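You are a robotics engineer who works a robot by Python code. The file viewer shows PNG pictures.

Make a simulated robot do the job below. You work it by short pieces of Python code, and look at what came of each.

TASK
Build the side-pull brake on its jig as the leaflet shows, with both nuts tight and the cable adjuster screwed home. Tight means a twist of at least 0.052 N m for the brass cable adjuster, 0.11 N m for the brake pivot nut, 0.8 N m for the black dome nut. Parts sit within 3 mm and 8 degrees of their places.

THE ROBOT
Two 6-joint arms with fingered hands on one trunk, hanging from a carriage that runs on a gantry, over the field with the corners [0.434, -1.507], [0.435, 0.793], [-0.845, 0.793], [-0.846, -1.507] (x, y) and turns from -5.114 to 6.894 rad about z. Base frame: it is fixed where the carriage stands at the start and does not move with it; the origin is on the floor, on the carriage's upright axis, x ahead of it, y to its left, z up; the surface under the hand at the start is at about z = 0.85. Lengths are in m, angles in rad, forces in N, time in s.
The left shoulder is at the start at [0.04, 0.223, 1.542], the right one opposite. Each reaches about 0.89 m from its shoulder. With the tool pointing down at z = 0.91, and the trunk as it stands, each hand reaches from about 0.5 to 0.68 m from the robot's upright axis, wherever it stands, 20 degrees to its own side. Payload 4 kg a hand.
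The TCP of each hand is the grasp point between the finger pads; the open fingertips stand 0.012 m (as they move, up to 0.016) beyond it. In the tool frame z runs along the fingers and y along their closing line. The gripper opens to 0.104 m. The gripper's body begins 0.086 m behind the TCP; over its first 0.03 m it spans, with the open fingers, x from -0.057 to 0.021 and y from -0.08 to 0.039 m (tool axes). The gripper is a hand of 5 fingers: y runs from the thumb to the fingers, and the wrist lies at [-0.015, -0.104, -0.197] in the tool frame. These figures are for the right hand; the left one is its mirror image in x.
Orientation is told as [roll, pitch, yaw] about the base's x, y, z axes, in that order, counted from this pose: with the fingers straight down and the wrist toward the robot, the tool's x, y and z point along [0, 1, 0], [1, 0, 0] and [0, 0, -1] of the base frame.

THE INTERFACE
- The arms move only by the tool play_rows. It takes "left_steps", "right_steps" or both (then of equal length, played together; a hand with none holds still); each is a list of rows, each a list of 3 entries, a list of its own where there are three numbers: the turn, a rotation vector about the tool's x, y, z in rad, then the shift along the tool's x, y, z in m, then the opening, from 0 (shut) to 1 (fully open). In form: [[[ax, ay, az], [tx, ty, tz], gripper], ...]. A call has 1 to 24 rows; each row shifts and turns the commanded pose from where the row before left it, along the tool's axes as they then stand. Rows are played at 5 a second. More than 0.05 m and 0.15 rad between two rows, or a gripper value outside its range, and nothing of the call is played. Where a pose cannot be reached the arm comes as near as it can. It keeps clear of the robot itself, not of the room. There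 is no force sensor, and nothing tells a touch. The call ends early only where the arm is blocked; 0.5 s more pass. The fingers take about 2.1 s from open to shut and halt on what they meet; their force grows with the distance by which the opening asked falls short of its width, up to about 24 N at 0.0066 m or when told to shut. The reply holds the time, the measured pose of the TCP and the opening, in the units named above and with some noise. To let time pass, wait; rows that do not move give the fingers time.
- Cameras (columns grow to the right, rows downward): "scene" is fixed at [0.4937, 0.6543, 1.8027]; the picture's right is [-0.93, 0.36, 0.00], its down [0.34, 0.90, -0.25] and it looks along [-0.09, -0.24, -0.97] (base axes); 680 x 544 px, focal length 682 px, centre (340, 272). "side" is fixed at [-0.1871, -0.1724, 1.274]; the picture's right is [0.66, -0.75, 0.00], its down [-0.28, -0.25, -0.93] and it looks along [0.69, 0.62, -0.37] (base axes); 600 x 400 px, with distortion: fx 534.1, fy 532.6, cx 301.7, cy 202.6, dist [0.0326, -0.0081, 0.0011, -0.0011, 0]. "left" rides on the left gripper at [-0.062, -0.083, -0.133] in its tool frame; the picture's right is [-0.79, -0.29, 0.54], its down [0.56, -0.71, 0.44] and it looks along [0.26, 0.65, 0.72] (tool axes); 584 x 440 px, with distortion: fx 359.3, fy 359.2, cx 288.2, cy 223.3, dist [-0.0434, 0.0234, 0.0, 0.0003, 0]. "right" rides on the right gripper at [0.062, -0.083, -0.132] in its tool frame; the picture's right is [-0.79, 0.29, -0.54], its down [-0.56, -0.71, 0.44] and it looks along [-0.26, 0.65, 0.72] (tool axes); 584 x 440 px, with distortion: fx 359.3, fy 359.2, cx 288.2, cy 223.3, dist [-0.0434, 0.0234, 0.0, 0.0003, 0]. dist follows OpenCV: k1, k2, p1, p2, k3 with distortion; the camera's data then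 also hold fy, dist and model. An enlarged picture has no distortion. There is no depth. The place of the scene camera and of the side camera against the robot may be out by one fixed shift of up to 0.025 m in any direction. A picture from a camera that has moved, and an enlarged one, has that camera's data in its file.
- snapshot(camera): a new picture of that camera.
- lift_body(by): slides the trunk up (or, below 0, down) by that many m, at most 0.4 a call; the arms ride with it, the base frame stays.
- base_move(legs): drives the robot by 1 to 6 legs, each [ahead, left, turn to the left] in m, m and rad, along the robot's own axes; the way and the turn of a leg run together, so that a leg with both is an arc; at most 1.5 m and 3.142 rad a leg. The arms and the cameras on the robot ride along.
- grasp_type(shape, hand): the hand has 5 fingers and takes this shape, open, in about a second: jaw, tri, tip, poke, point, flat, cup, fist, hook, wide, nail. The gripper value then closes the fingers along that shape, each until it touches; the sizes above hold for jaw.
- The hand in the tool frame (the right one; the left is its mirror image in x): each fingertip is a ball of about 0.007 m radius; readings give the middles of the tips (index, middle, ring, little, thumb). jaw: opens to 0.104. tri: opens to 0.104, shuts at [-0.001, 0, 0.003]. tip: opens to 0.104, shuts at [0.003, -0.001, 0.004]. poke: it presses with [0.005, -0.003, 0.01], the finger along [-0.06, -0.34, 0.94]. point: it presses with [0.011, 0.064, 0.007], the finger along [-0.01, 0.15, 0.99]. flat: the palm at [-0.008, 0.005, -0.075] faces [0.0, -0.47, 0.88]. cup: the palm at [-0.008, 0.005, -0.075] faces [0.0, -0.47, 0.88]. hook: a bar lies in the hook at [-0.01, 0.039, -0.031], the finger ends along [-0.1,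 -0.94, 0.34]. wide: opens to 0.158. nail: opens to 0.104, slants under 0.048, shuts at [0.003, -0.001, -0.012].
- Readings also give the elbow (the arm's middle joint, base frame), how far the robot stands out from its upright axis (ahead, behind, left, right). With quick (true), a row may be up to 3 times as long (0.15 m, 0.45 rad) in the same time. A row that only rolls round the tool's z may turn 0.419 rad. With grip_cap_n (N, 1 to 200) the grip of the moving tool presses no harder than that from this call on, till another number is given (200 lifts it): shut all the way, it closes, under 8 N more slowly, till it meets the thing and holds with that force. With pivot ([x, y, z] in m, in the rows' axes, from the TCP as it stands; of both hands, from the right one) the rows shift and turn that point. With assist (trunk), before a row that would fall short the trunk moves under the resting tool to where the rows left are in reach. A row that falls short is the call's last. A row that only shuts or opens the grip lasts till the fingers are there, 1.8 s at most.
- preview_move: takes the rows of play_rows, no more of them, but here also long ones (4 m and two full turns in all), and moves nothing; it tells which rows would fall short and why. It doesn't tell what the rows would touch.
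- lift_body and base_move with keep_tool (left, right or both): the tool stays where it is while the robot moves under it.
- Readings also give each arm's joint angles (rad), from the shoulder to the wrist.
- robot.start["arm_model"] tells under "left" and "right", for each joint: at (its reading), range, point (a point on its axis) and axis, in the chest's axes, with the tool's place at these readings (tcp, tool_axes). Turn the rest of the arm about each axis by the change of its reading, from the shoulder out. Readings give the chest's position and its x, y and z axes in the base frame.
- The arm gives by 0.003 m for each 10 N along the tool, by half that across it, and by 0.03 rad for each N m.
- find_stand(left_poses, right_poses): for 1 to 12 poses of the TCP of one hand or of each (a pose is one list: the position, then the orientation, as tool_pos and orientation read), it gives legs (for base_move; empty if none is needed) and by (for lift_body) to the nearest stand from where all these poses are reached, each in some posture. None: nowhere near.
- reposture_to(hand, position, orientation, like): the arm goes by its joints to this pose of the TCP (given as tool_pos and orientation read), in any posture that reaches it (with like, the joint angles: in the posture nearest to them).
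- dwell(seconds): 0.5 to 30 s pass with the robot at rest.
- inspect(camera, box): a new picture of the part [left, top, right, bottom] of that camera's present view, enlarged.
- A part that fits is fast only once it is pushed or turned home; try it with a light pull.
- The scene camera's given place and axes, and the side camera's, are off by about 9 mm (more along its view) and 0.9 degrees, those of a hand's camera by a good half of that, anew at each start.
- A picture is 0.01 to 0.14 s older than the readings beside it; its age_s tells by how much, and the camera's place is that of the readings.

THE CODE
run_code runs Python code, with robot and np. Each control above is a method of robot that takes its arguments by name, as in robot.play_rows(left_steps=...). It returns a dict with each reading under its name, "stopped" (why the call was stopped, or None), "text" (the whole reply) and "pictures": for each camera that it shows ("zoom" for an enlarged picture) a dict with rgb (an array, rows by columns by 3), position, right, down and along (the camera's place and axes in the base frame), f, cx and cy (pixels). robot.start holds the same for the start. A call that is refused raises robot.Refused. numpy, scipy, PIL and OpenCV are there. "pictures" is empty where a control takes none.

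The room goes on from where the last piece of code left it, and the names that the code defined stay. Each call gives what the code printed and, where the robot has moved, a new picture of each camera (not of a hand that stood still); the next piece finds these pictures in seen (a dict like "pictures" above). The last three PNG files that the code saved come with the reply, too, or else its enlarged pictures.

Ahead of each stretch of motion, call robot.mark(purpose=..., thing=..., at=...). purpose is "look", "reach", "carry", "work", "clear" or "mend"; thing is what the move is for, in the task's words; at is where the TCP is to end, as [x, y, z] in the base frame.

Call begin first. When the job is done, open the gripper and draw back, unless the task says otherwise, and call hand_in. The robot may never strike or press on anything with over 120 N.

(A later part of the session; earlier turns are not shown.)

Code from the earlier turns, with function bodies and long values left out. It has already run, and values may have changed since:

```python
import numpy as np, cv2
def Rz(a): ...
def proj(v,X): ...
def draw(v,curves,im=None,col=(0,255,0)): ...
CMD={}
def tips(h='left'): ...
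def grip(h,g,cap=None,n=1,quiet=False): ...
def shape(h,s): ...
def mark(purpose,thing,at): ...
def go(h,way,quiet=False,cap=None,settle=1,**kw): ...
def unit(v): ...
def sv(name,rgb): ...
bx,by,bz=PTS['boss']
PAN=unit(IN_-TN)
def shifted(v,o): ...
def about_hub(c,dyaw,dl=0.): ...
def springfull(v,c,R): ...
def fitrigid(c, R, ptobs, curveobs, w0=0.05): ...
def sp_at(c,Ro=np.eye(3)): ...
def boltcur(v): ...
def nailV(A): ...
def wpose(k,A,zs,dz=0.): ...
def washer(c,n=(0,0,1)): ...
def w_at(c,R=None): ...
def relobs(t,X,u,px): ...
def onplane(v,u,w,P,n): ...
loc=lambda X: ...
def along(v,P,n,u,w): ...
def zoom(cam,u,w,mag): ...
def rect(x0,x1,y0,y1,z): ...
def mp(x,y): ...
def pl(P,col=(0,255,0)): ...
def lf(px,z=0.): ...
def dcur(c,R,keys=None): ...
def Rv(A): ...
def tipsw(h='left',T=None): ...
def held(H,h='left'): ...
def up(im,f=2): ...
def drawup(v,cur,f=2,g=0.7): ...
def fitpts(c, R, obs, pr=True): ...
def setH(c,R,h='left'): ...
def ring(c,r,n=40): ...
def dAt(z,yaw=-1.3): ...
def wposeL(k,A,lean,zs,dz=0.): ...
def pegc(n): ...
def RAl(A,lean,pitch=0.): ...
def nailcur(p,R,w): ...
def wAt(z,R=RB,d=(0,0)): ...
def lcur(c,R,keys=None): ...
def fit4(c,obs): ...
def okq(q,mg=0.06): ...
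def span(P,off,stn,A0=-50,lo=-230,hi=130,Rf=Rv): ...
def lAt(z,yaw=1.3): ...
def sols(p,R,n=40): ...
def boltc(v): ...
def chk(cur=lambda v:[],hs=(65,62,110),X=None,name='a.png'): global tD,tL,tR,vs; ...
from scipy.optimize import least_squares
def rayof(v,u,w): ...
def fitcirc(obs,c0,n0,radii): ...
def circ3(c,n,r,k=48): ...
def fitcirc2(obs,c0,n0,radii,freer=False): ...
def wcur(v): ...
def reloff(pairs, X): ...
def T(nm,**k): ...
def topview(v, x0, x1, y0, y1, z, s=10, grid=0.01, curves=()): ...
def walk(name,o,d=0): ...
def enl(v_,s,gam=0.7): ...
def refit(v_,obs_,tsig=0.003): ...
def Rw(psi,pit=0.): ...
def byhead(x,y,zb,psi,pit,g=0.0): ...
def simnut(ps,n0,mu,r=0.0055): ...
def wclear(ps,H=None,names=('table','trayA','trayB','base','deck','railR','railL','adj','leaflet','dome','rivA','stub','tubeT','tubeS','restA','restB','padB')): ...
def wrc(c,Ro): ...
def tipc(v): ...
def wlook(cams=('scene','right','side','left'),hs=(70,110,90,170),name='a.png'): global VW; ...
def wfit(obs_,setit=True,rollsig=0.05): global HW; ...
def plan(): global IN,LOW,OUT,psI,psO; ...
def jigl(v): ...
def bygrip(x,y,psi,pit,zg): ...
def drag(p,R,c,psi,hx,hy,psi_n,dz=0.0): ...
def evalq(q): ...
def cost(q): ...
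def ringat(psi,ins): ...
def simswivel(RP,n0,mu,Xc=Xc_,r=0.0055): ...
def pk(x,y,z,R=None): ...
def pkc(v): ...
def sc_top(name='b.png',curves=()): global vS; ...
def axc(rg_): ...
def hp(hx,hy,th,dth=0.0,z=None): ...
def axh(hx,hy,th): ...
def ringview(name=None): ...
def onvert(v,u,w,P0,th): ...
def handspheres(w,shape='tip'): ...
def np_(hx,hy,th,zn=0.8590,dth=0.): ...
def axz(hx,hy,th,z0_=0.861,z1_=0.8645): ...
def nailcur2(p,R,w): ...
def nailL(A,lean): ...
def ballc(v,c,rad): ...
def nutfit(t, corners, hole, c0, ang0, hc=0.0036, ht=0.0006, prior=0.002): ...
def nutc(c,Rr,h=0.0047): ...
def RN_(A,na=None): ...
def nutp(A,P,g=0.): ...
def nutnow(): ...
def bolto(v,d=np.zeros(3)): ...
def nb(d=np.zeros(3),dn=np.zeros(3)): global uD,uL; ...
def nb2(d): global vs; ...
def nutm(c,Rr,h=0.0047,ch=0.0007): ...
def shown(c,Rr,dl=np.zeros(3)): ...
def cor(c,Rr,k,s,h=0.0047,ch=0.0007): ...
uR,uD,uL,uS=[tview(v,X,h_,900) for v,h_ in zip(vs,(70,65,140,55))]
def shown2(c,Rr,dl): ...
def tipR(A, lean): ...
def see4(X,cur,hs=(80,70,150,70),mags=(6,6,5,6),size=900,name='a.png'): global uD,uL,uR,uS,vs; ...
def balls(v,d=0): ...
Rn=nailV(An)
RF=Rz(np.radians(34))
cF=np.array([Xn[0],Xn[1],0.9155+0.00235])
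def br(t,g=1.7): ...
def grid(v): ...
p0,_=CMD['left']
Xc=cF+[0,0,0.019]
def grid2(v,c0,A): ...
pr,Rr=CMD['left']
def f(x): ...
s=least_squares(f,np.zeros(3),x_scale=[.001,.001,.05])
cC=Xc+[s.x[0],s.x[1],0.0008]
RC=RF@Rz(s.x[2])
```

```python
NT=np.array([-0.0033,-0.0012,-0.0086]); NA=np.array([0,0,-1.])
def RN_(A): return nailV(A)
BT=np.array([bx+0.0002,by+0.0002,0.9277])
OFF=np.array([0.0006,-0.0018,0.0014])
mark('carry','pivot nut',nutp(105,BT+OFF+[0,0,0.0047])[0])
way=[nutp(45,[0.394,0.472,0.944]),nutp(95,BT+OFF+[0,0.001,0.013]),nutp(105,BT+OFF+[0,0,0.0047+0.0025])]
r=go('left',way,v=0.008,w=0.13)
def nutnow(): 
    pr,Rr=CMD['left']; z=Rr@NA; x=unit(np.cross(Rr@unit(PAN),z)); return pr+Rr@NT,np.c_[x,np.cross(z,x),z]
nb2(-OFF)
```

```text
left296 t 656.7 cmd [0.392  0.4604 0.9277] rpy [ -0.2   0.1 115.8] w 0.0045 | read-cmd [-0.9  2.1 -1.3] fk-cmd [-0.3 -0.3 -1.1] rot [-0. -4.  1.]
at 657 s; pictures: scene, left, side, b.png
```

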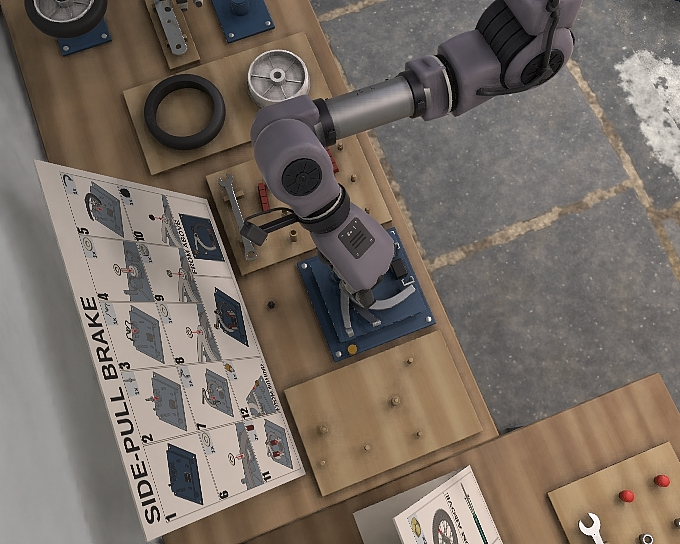

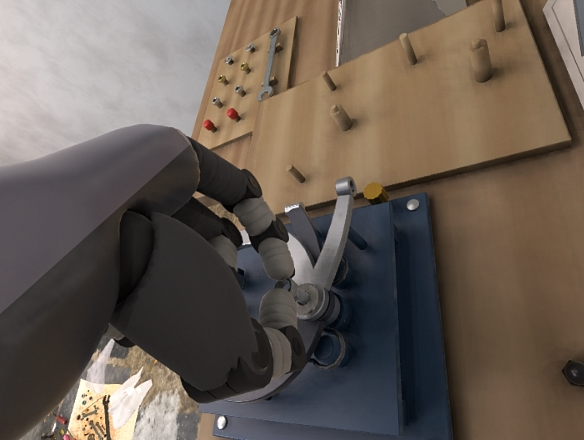

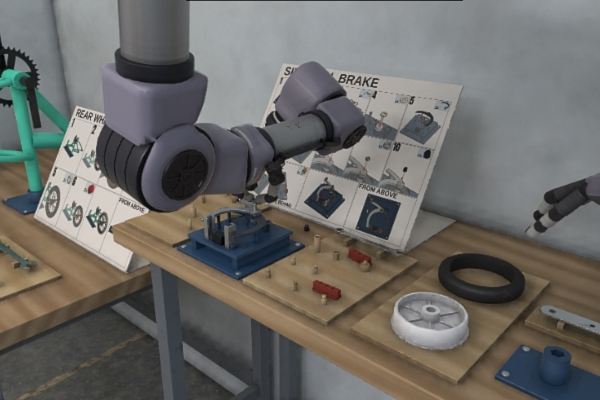

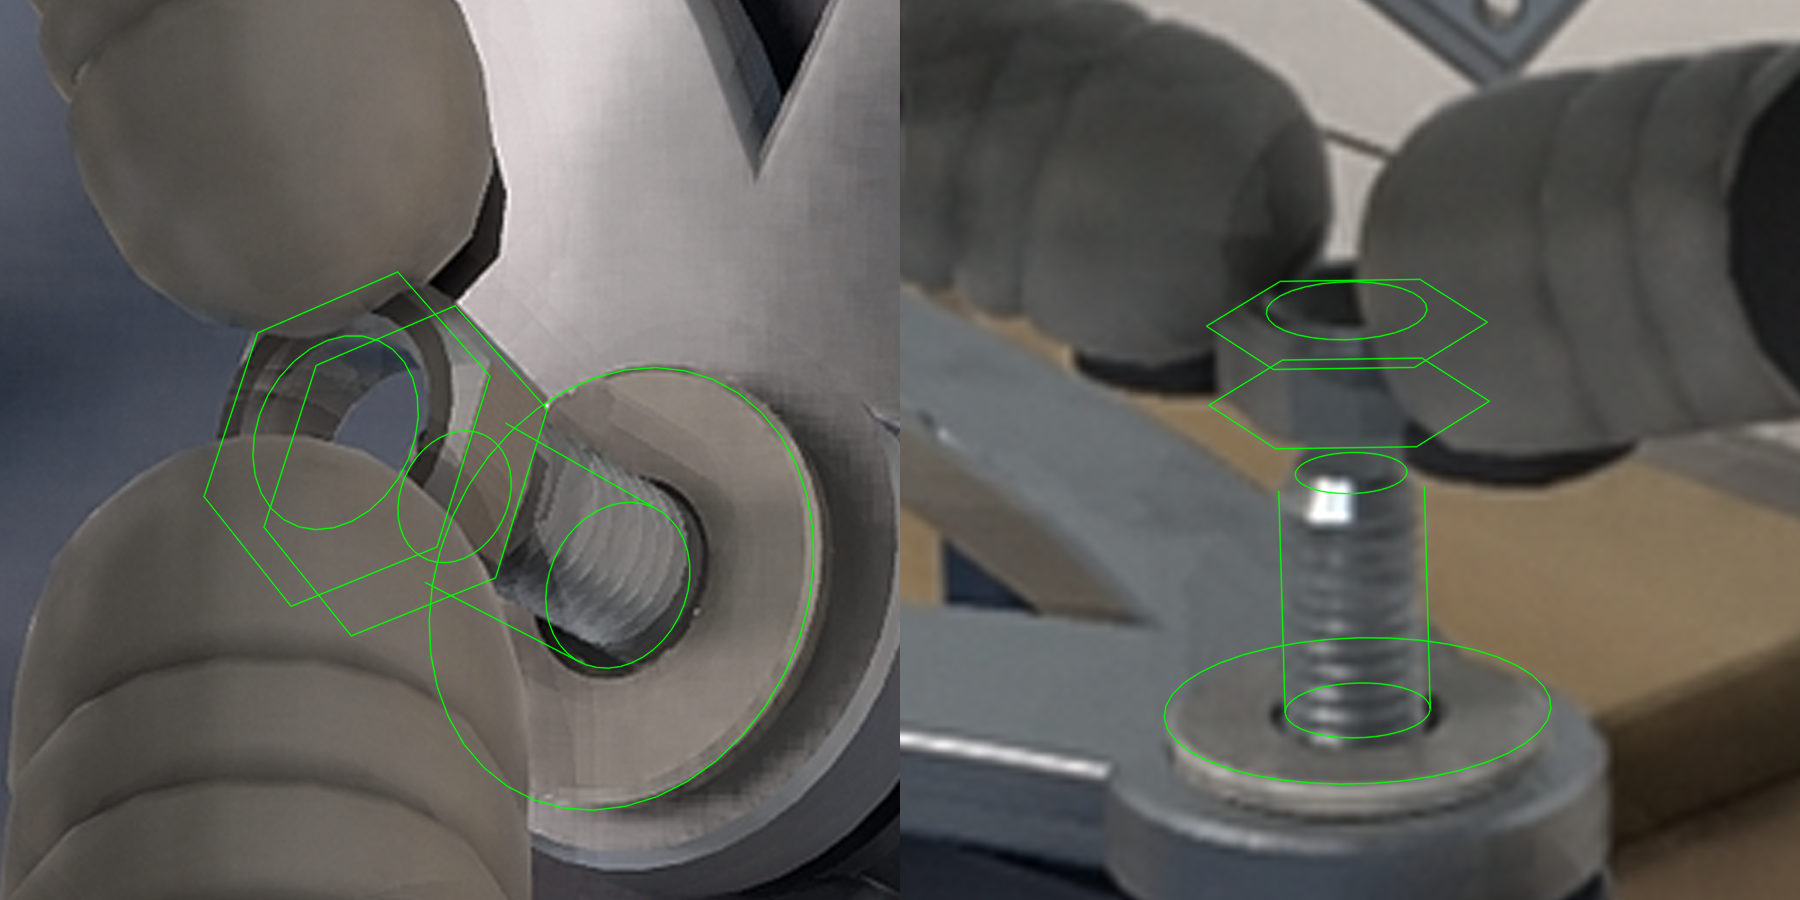

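```python
d,res=reloff([(uL,(-17,22),(0,0)),(uD,(13,-1),(0,0))],BT); print(d,res)
OFF=OFF-d/1000; print(OFF)
r=go('left',[nutp(105,BT+OFF+[0,0,0.0047+0.001])],v=0.002)
nb2(-OFF)
```

```text
[-0.2572 -0.9655  0.4331] [ 0.05  0.07 -0.07 -0.05]
[ 0.0009 -0.0008  0.001 ]
left297 t 657.7 cmd [0.3923 0.4614 0.9258] rpy [ -0.1   0.  115.8] w 0.0045 | read-cmd [-1.6  1.6 -3.2] fk-cmd [-0.8 -0.7 -2.2] rot [ 1. -2.  1.]
at 658 s; pictures: scene, side, b.png
```

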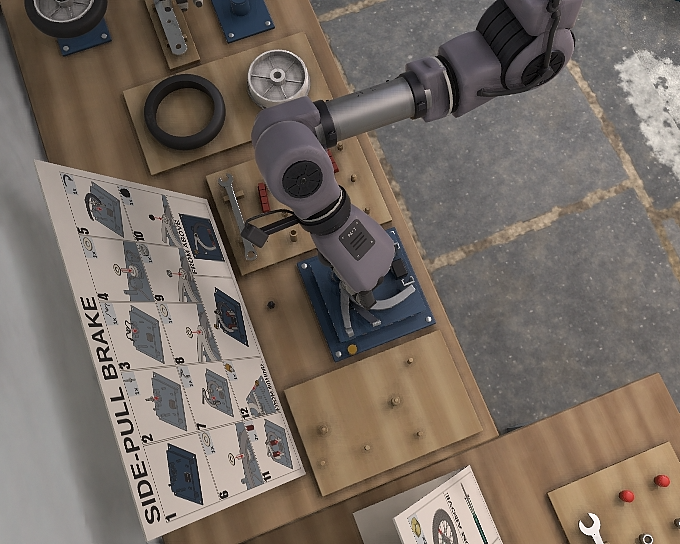

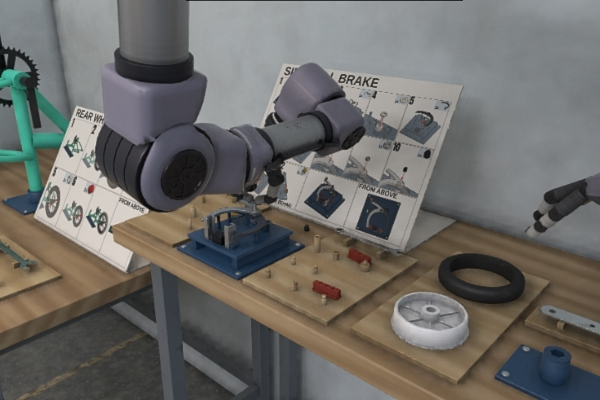

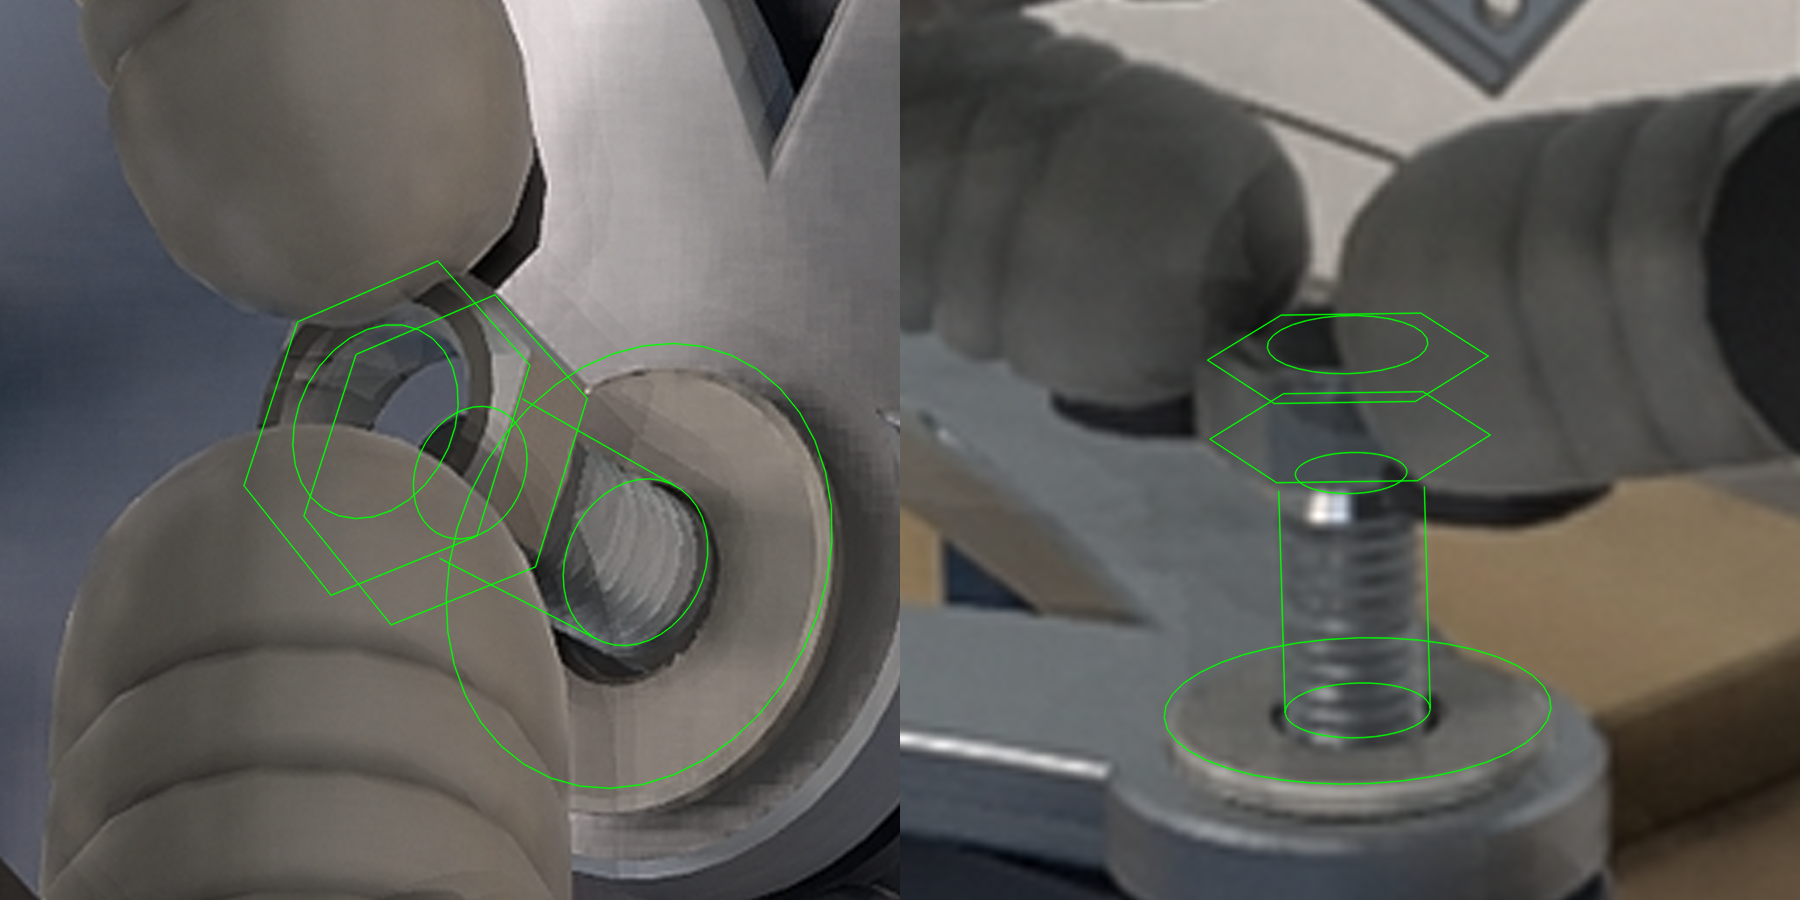

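```python
d,res=reloff([(uL,(0,-6),(0,0)),(uD,(-9,2),(0,0))],BT); print(d,res)
OFF=OFF-d/1000*[0.8,0.8,0]; print(OFF)
r=go('left',[nutp(105,BT+OFF+[0,0,0.0047-0.0003])],v=0.0015)
nb2(-OFF)
```

```text
[-0.1683  0.3139 -0.1532] [-0.03 -0.04  0.04  0.03]
[ 0.001  -0.0011  0.001 ]
left298 t 658.8 cmd [0.3924 0.4611 0.9245] rpy [ -0.1   0.  115.7] w 0.0041 | read-cmd [-0.7  1.6 -2.3] fk-cmd [-0.3  0.  -1.4] rot [ 1. -2. -1.]
at 659 s; pictures: scene, side, b.png
```

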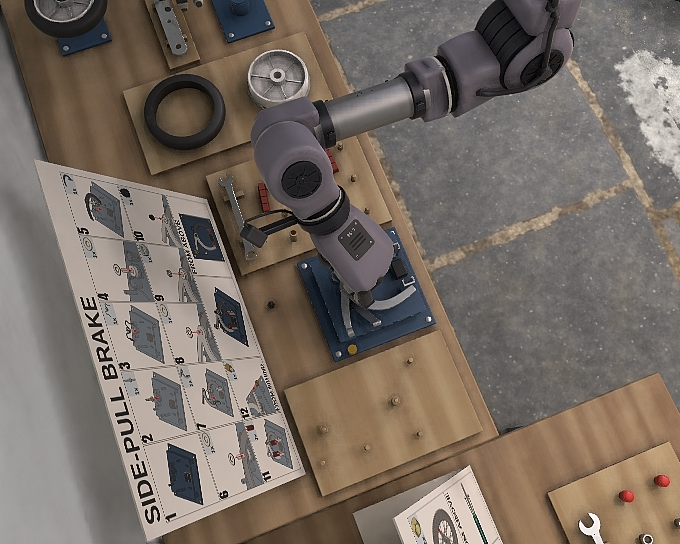

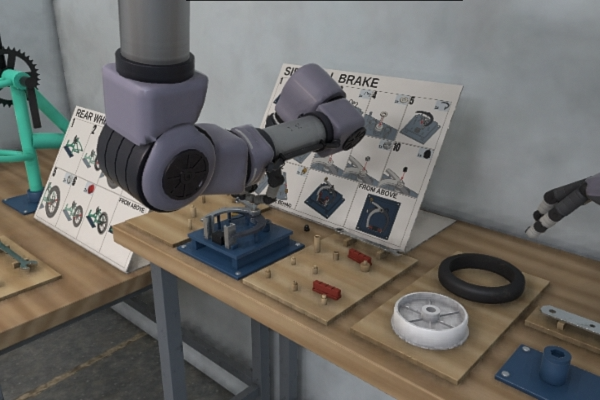

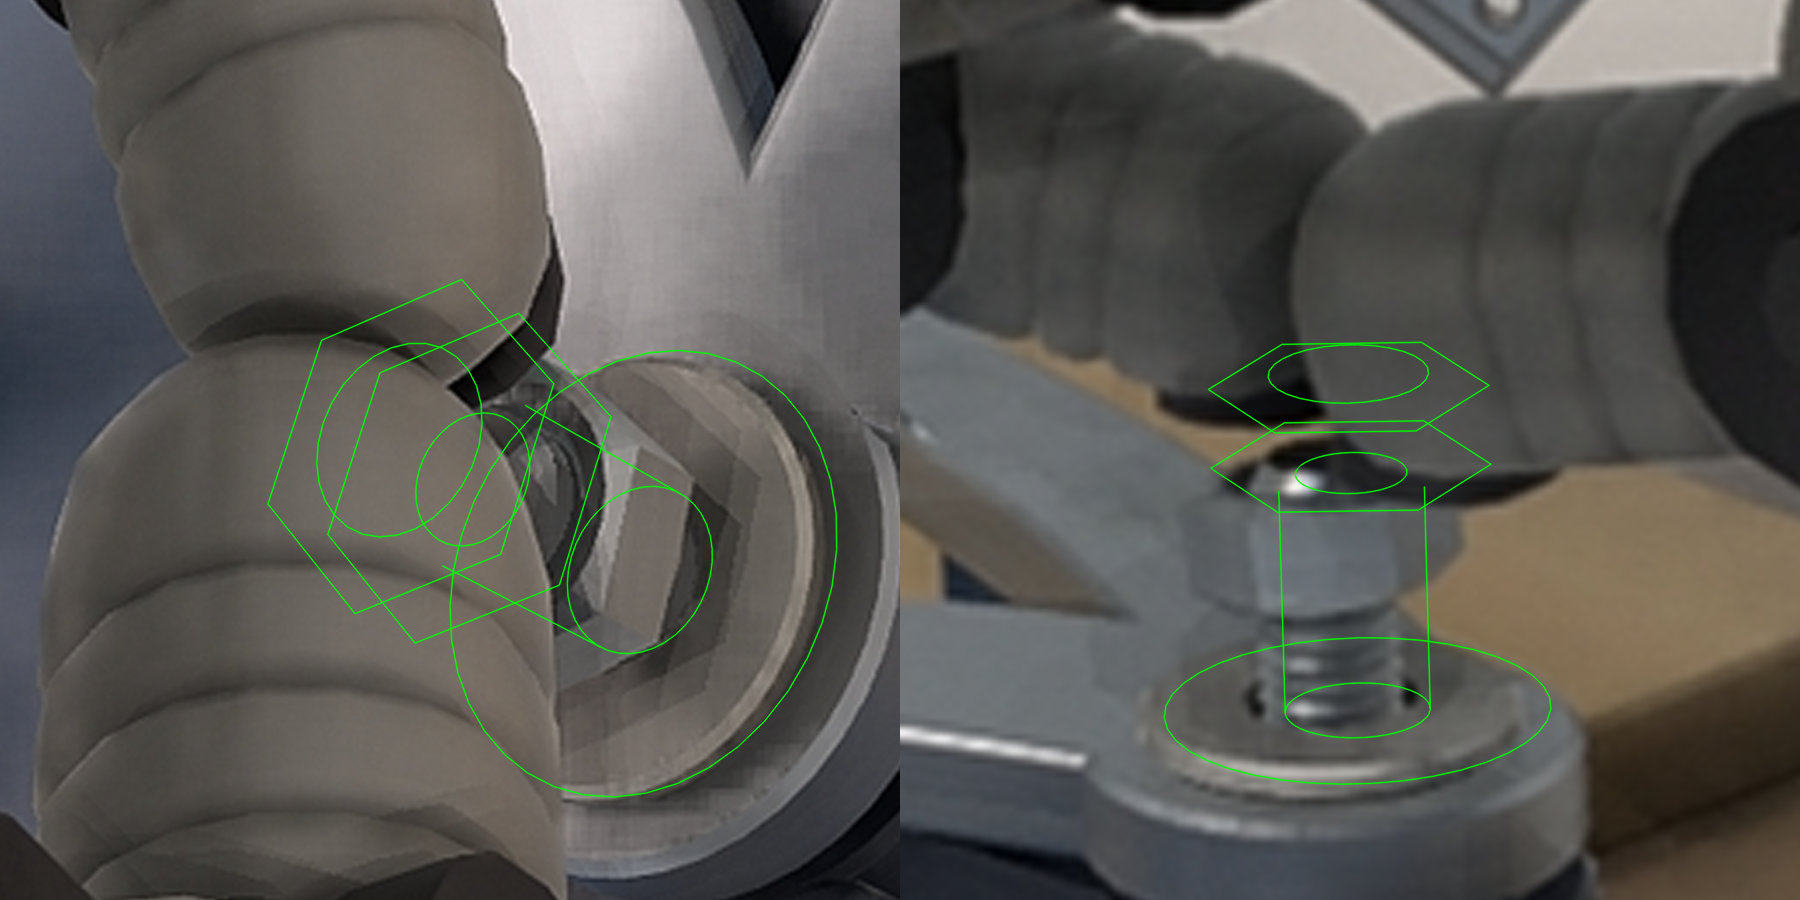

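```python
X=BT-[0,0,0.004]
see4(X,lambda v:bolto(v),hs=(70,65,150,80))
sv('a.png',np.vstack([np.hstack([draw(br(uR,1.4),bolto(uR)),draw(br(uD,1.4),bolto(uD))]),np.hstack([draw(uL,bolto(uL,OFF)),draw(br(uR,1.4),[])])]))
```

```text
at 659 s; pictures: a.png
```

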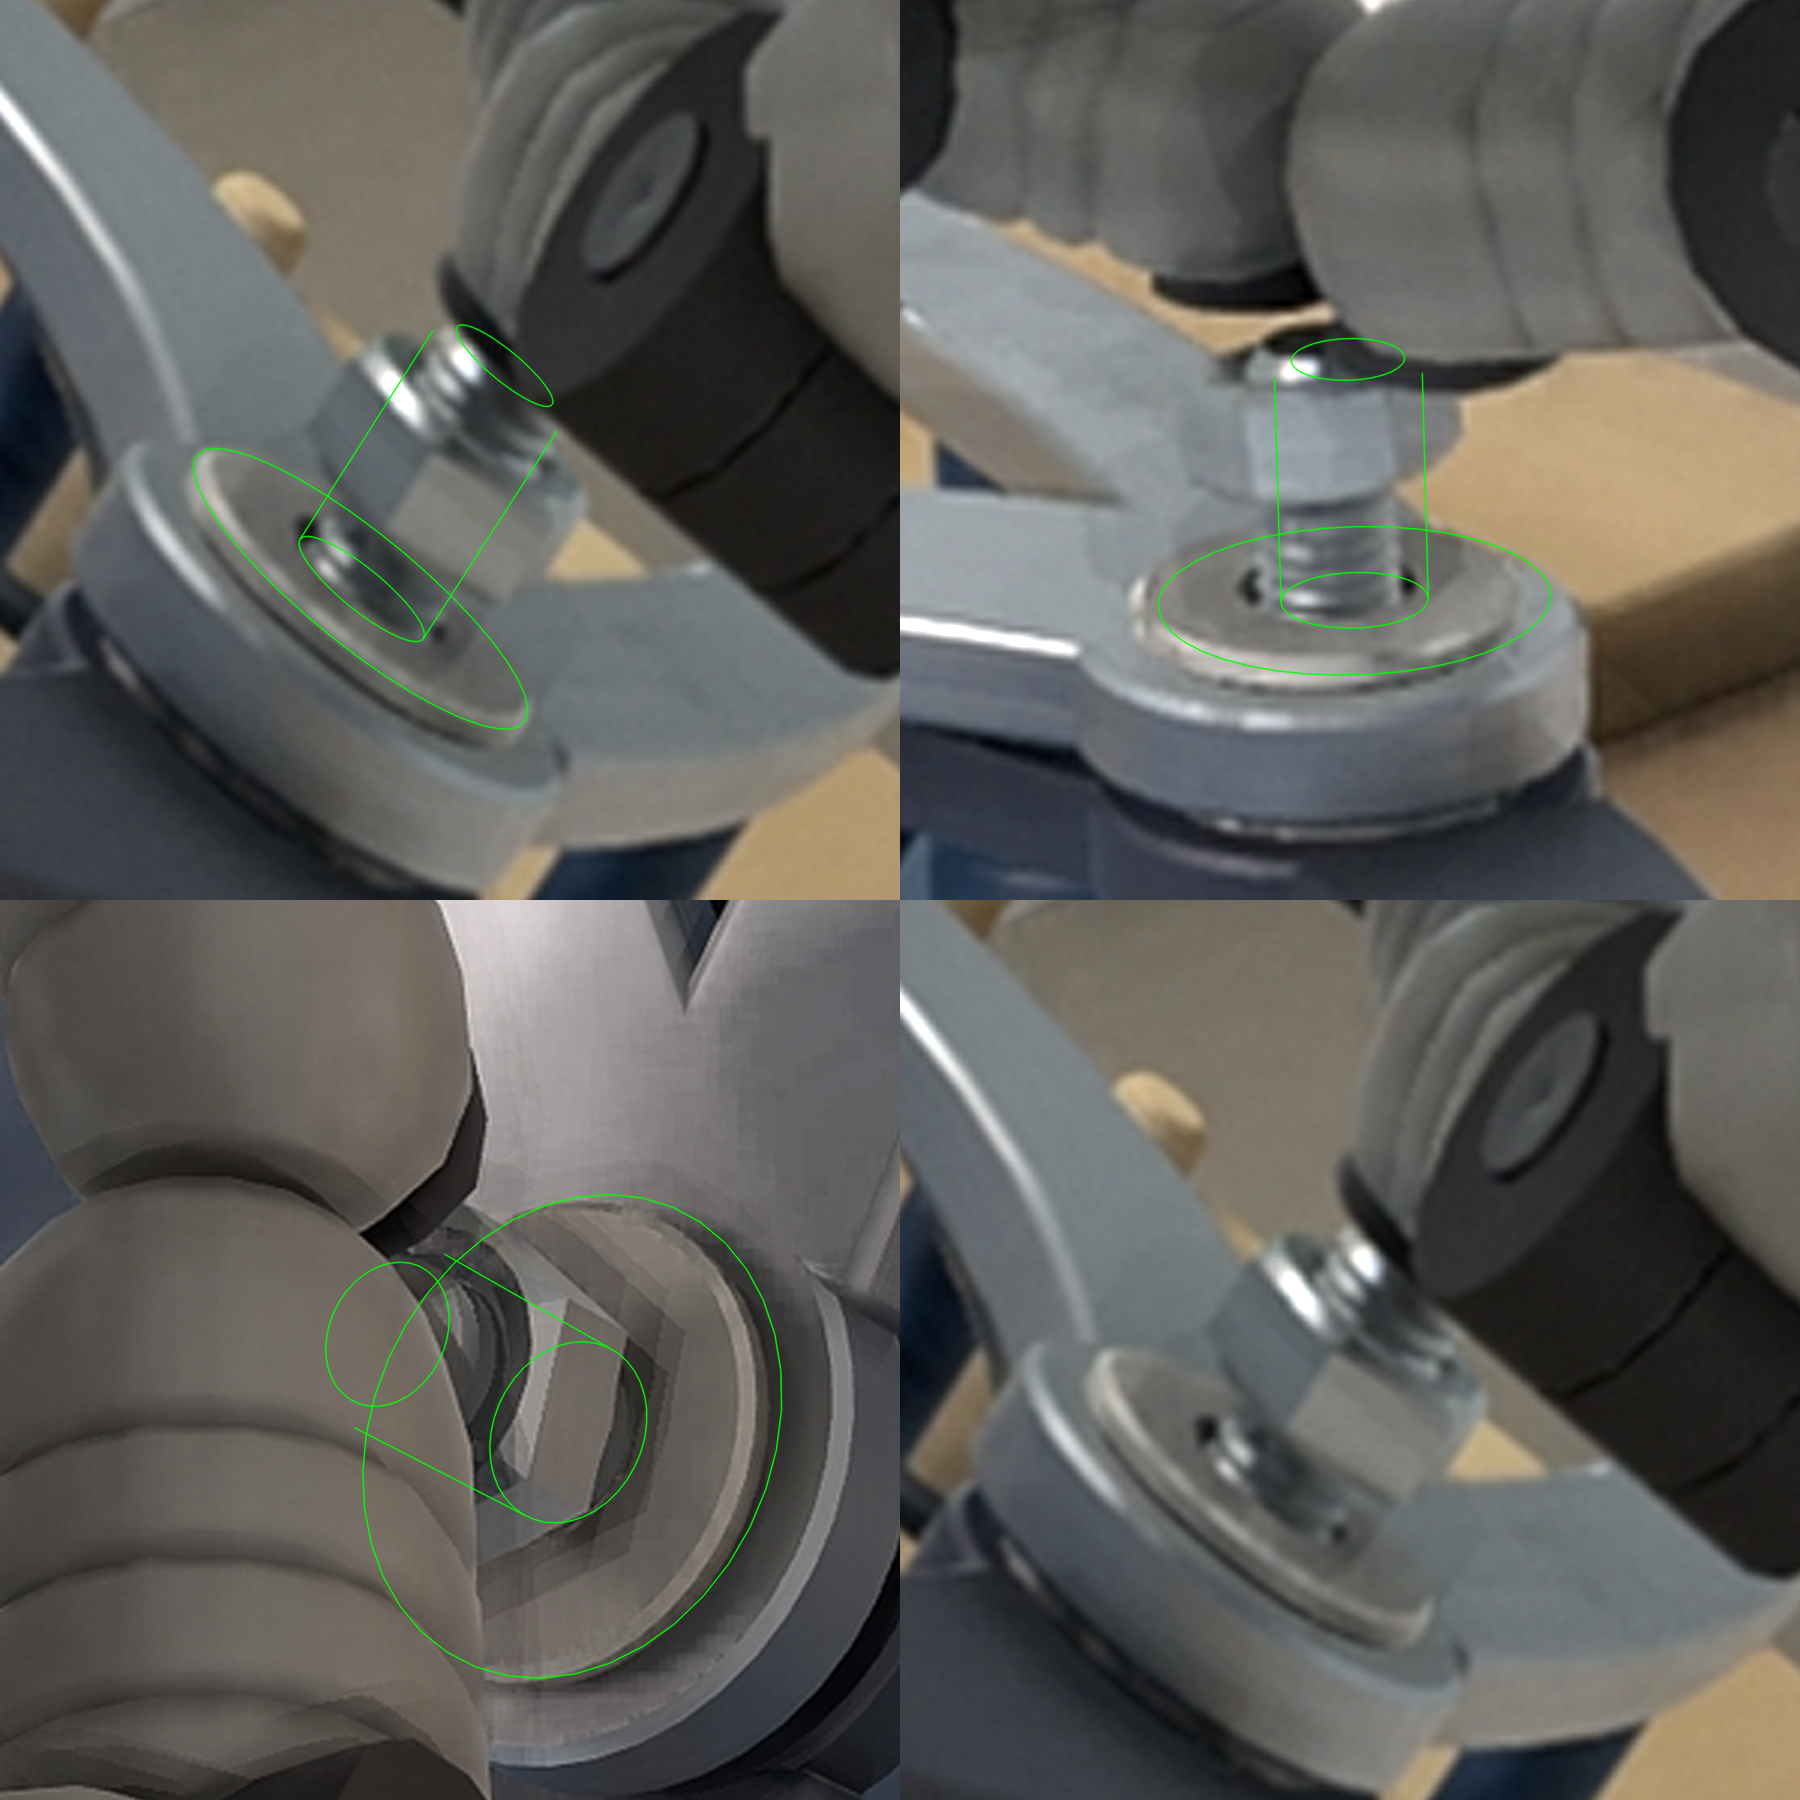

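```python
p0,R0_=CMD['left']
mark('clear','pivot nut',p0+[0,0,0.03])
r=grip('left',0.12,cap=200)
r=go('left',[(p0+[0,0,0.03],R0_,0.3)],v=0.015)
r=shape('left','tip')
X=BT-[0,0,0.004]
cP=np.array([BT[0],BT[1],0.9232]); RP=Rz(np.radians(15))
see4(X,lambda v:bolto(v)+nutm(cP,RP),hs=(60,55,130,70))
```

```text
left299 t 660.0 cmd [0.3924 0.4611 0.9245] rpy [ -0.1   0.  115.7] w 0.0114 | read-cmd [-0.7  1.6 -2.3] fk-cmd [-0.3  0.  -1.4] rot [ 1. -2. -1.] 
left300 t 661.4 cmd [0.3924 0.4611 0.9545] rpy [ -0.1   0.1 115.7] w 0.0309 | read-cmd [-0.7  2.2 -2.7] fk-cmd [-0.5 -0.2 -2.2] rot [-1. -3. -1.]
at 662 s; pictures: scene, left, side, a.png
```

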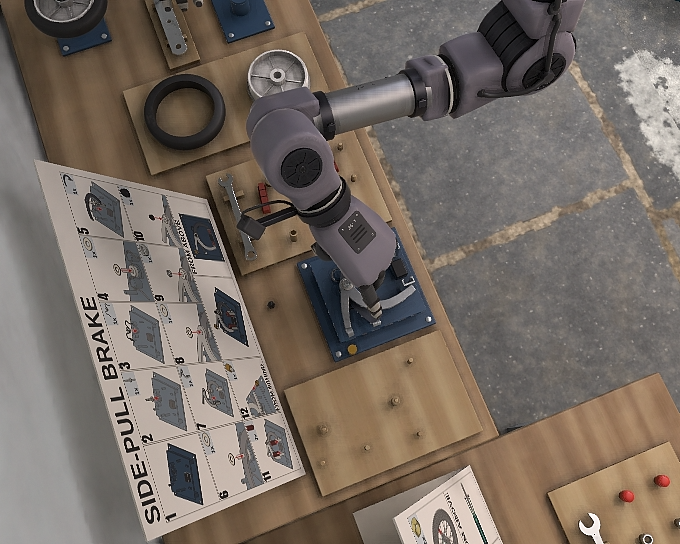

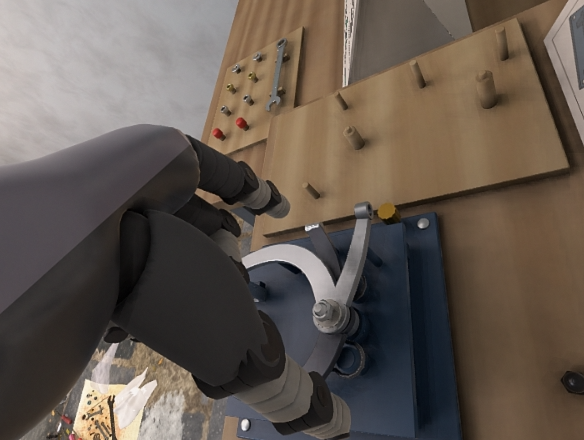

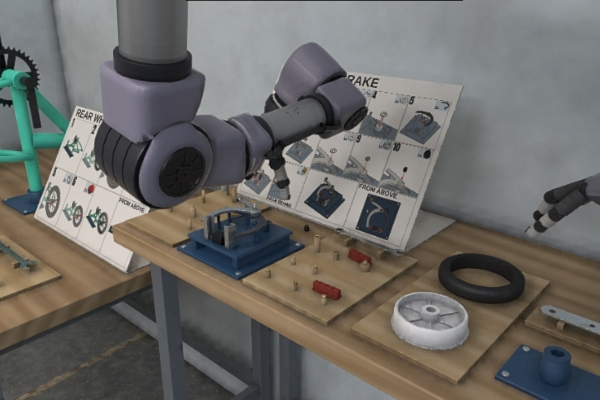

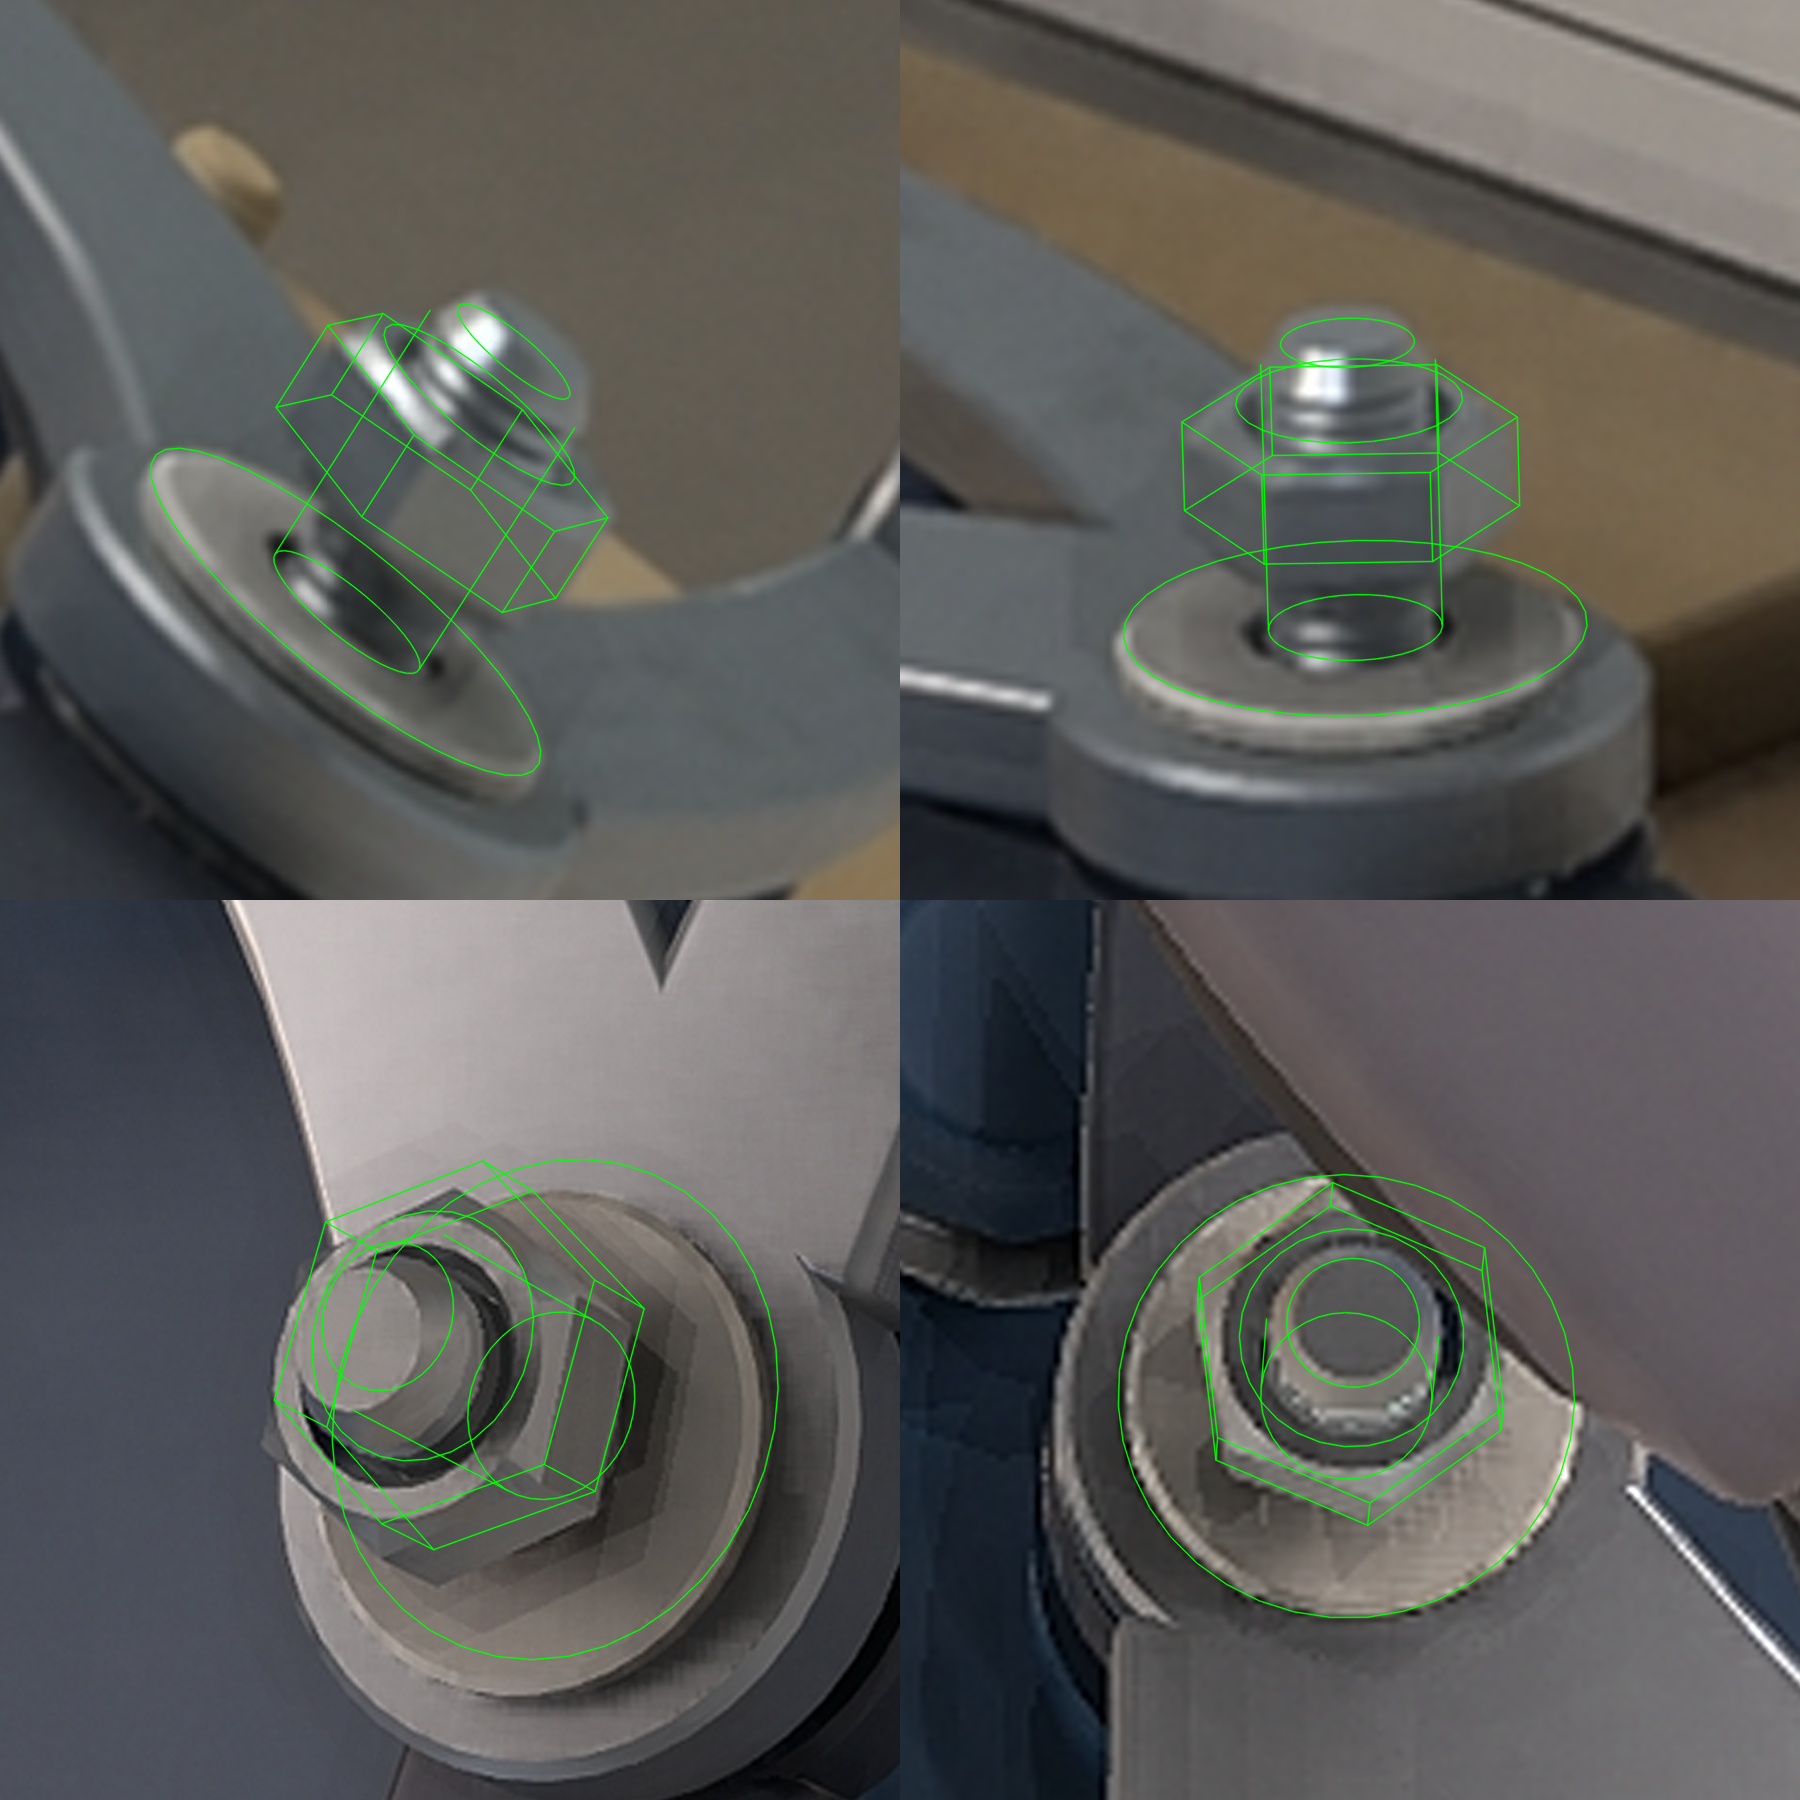

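```python
r1=robot.inspect(camera='side',box=[320,130,440,210])['pictures']['zoom']['rgb']
r2=robot.inspect(camera='scene',box=[110,170,230,380])['pictures']['zoom']['rgb']
from PIL import Image
a=Image.fromarray(r1).resize((1200,800),Image.LANCZOS); b=Image.fromarray(np.rot90(r2,-1).copy()); b=b.resize((1400,int(1400*b.size[1]/b.size[0])),Image.LANCZOS)
a.save('a.png'); b.save('b.png')
```

```text
at 662 s; pictures: a.png, b.png
```

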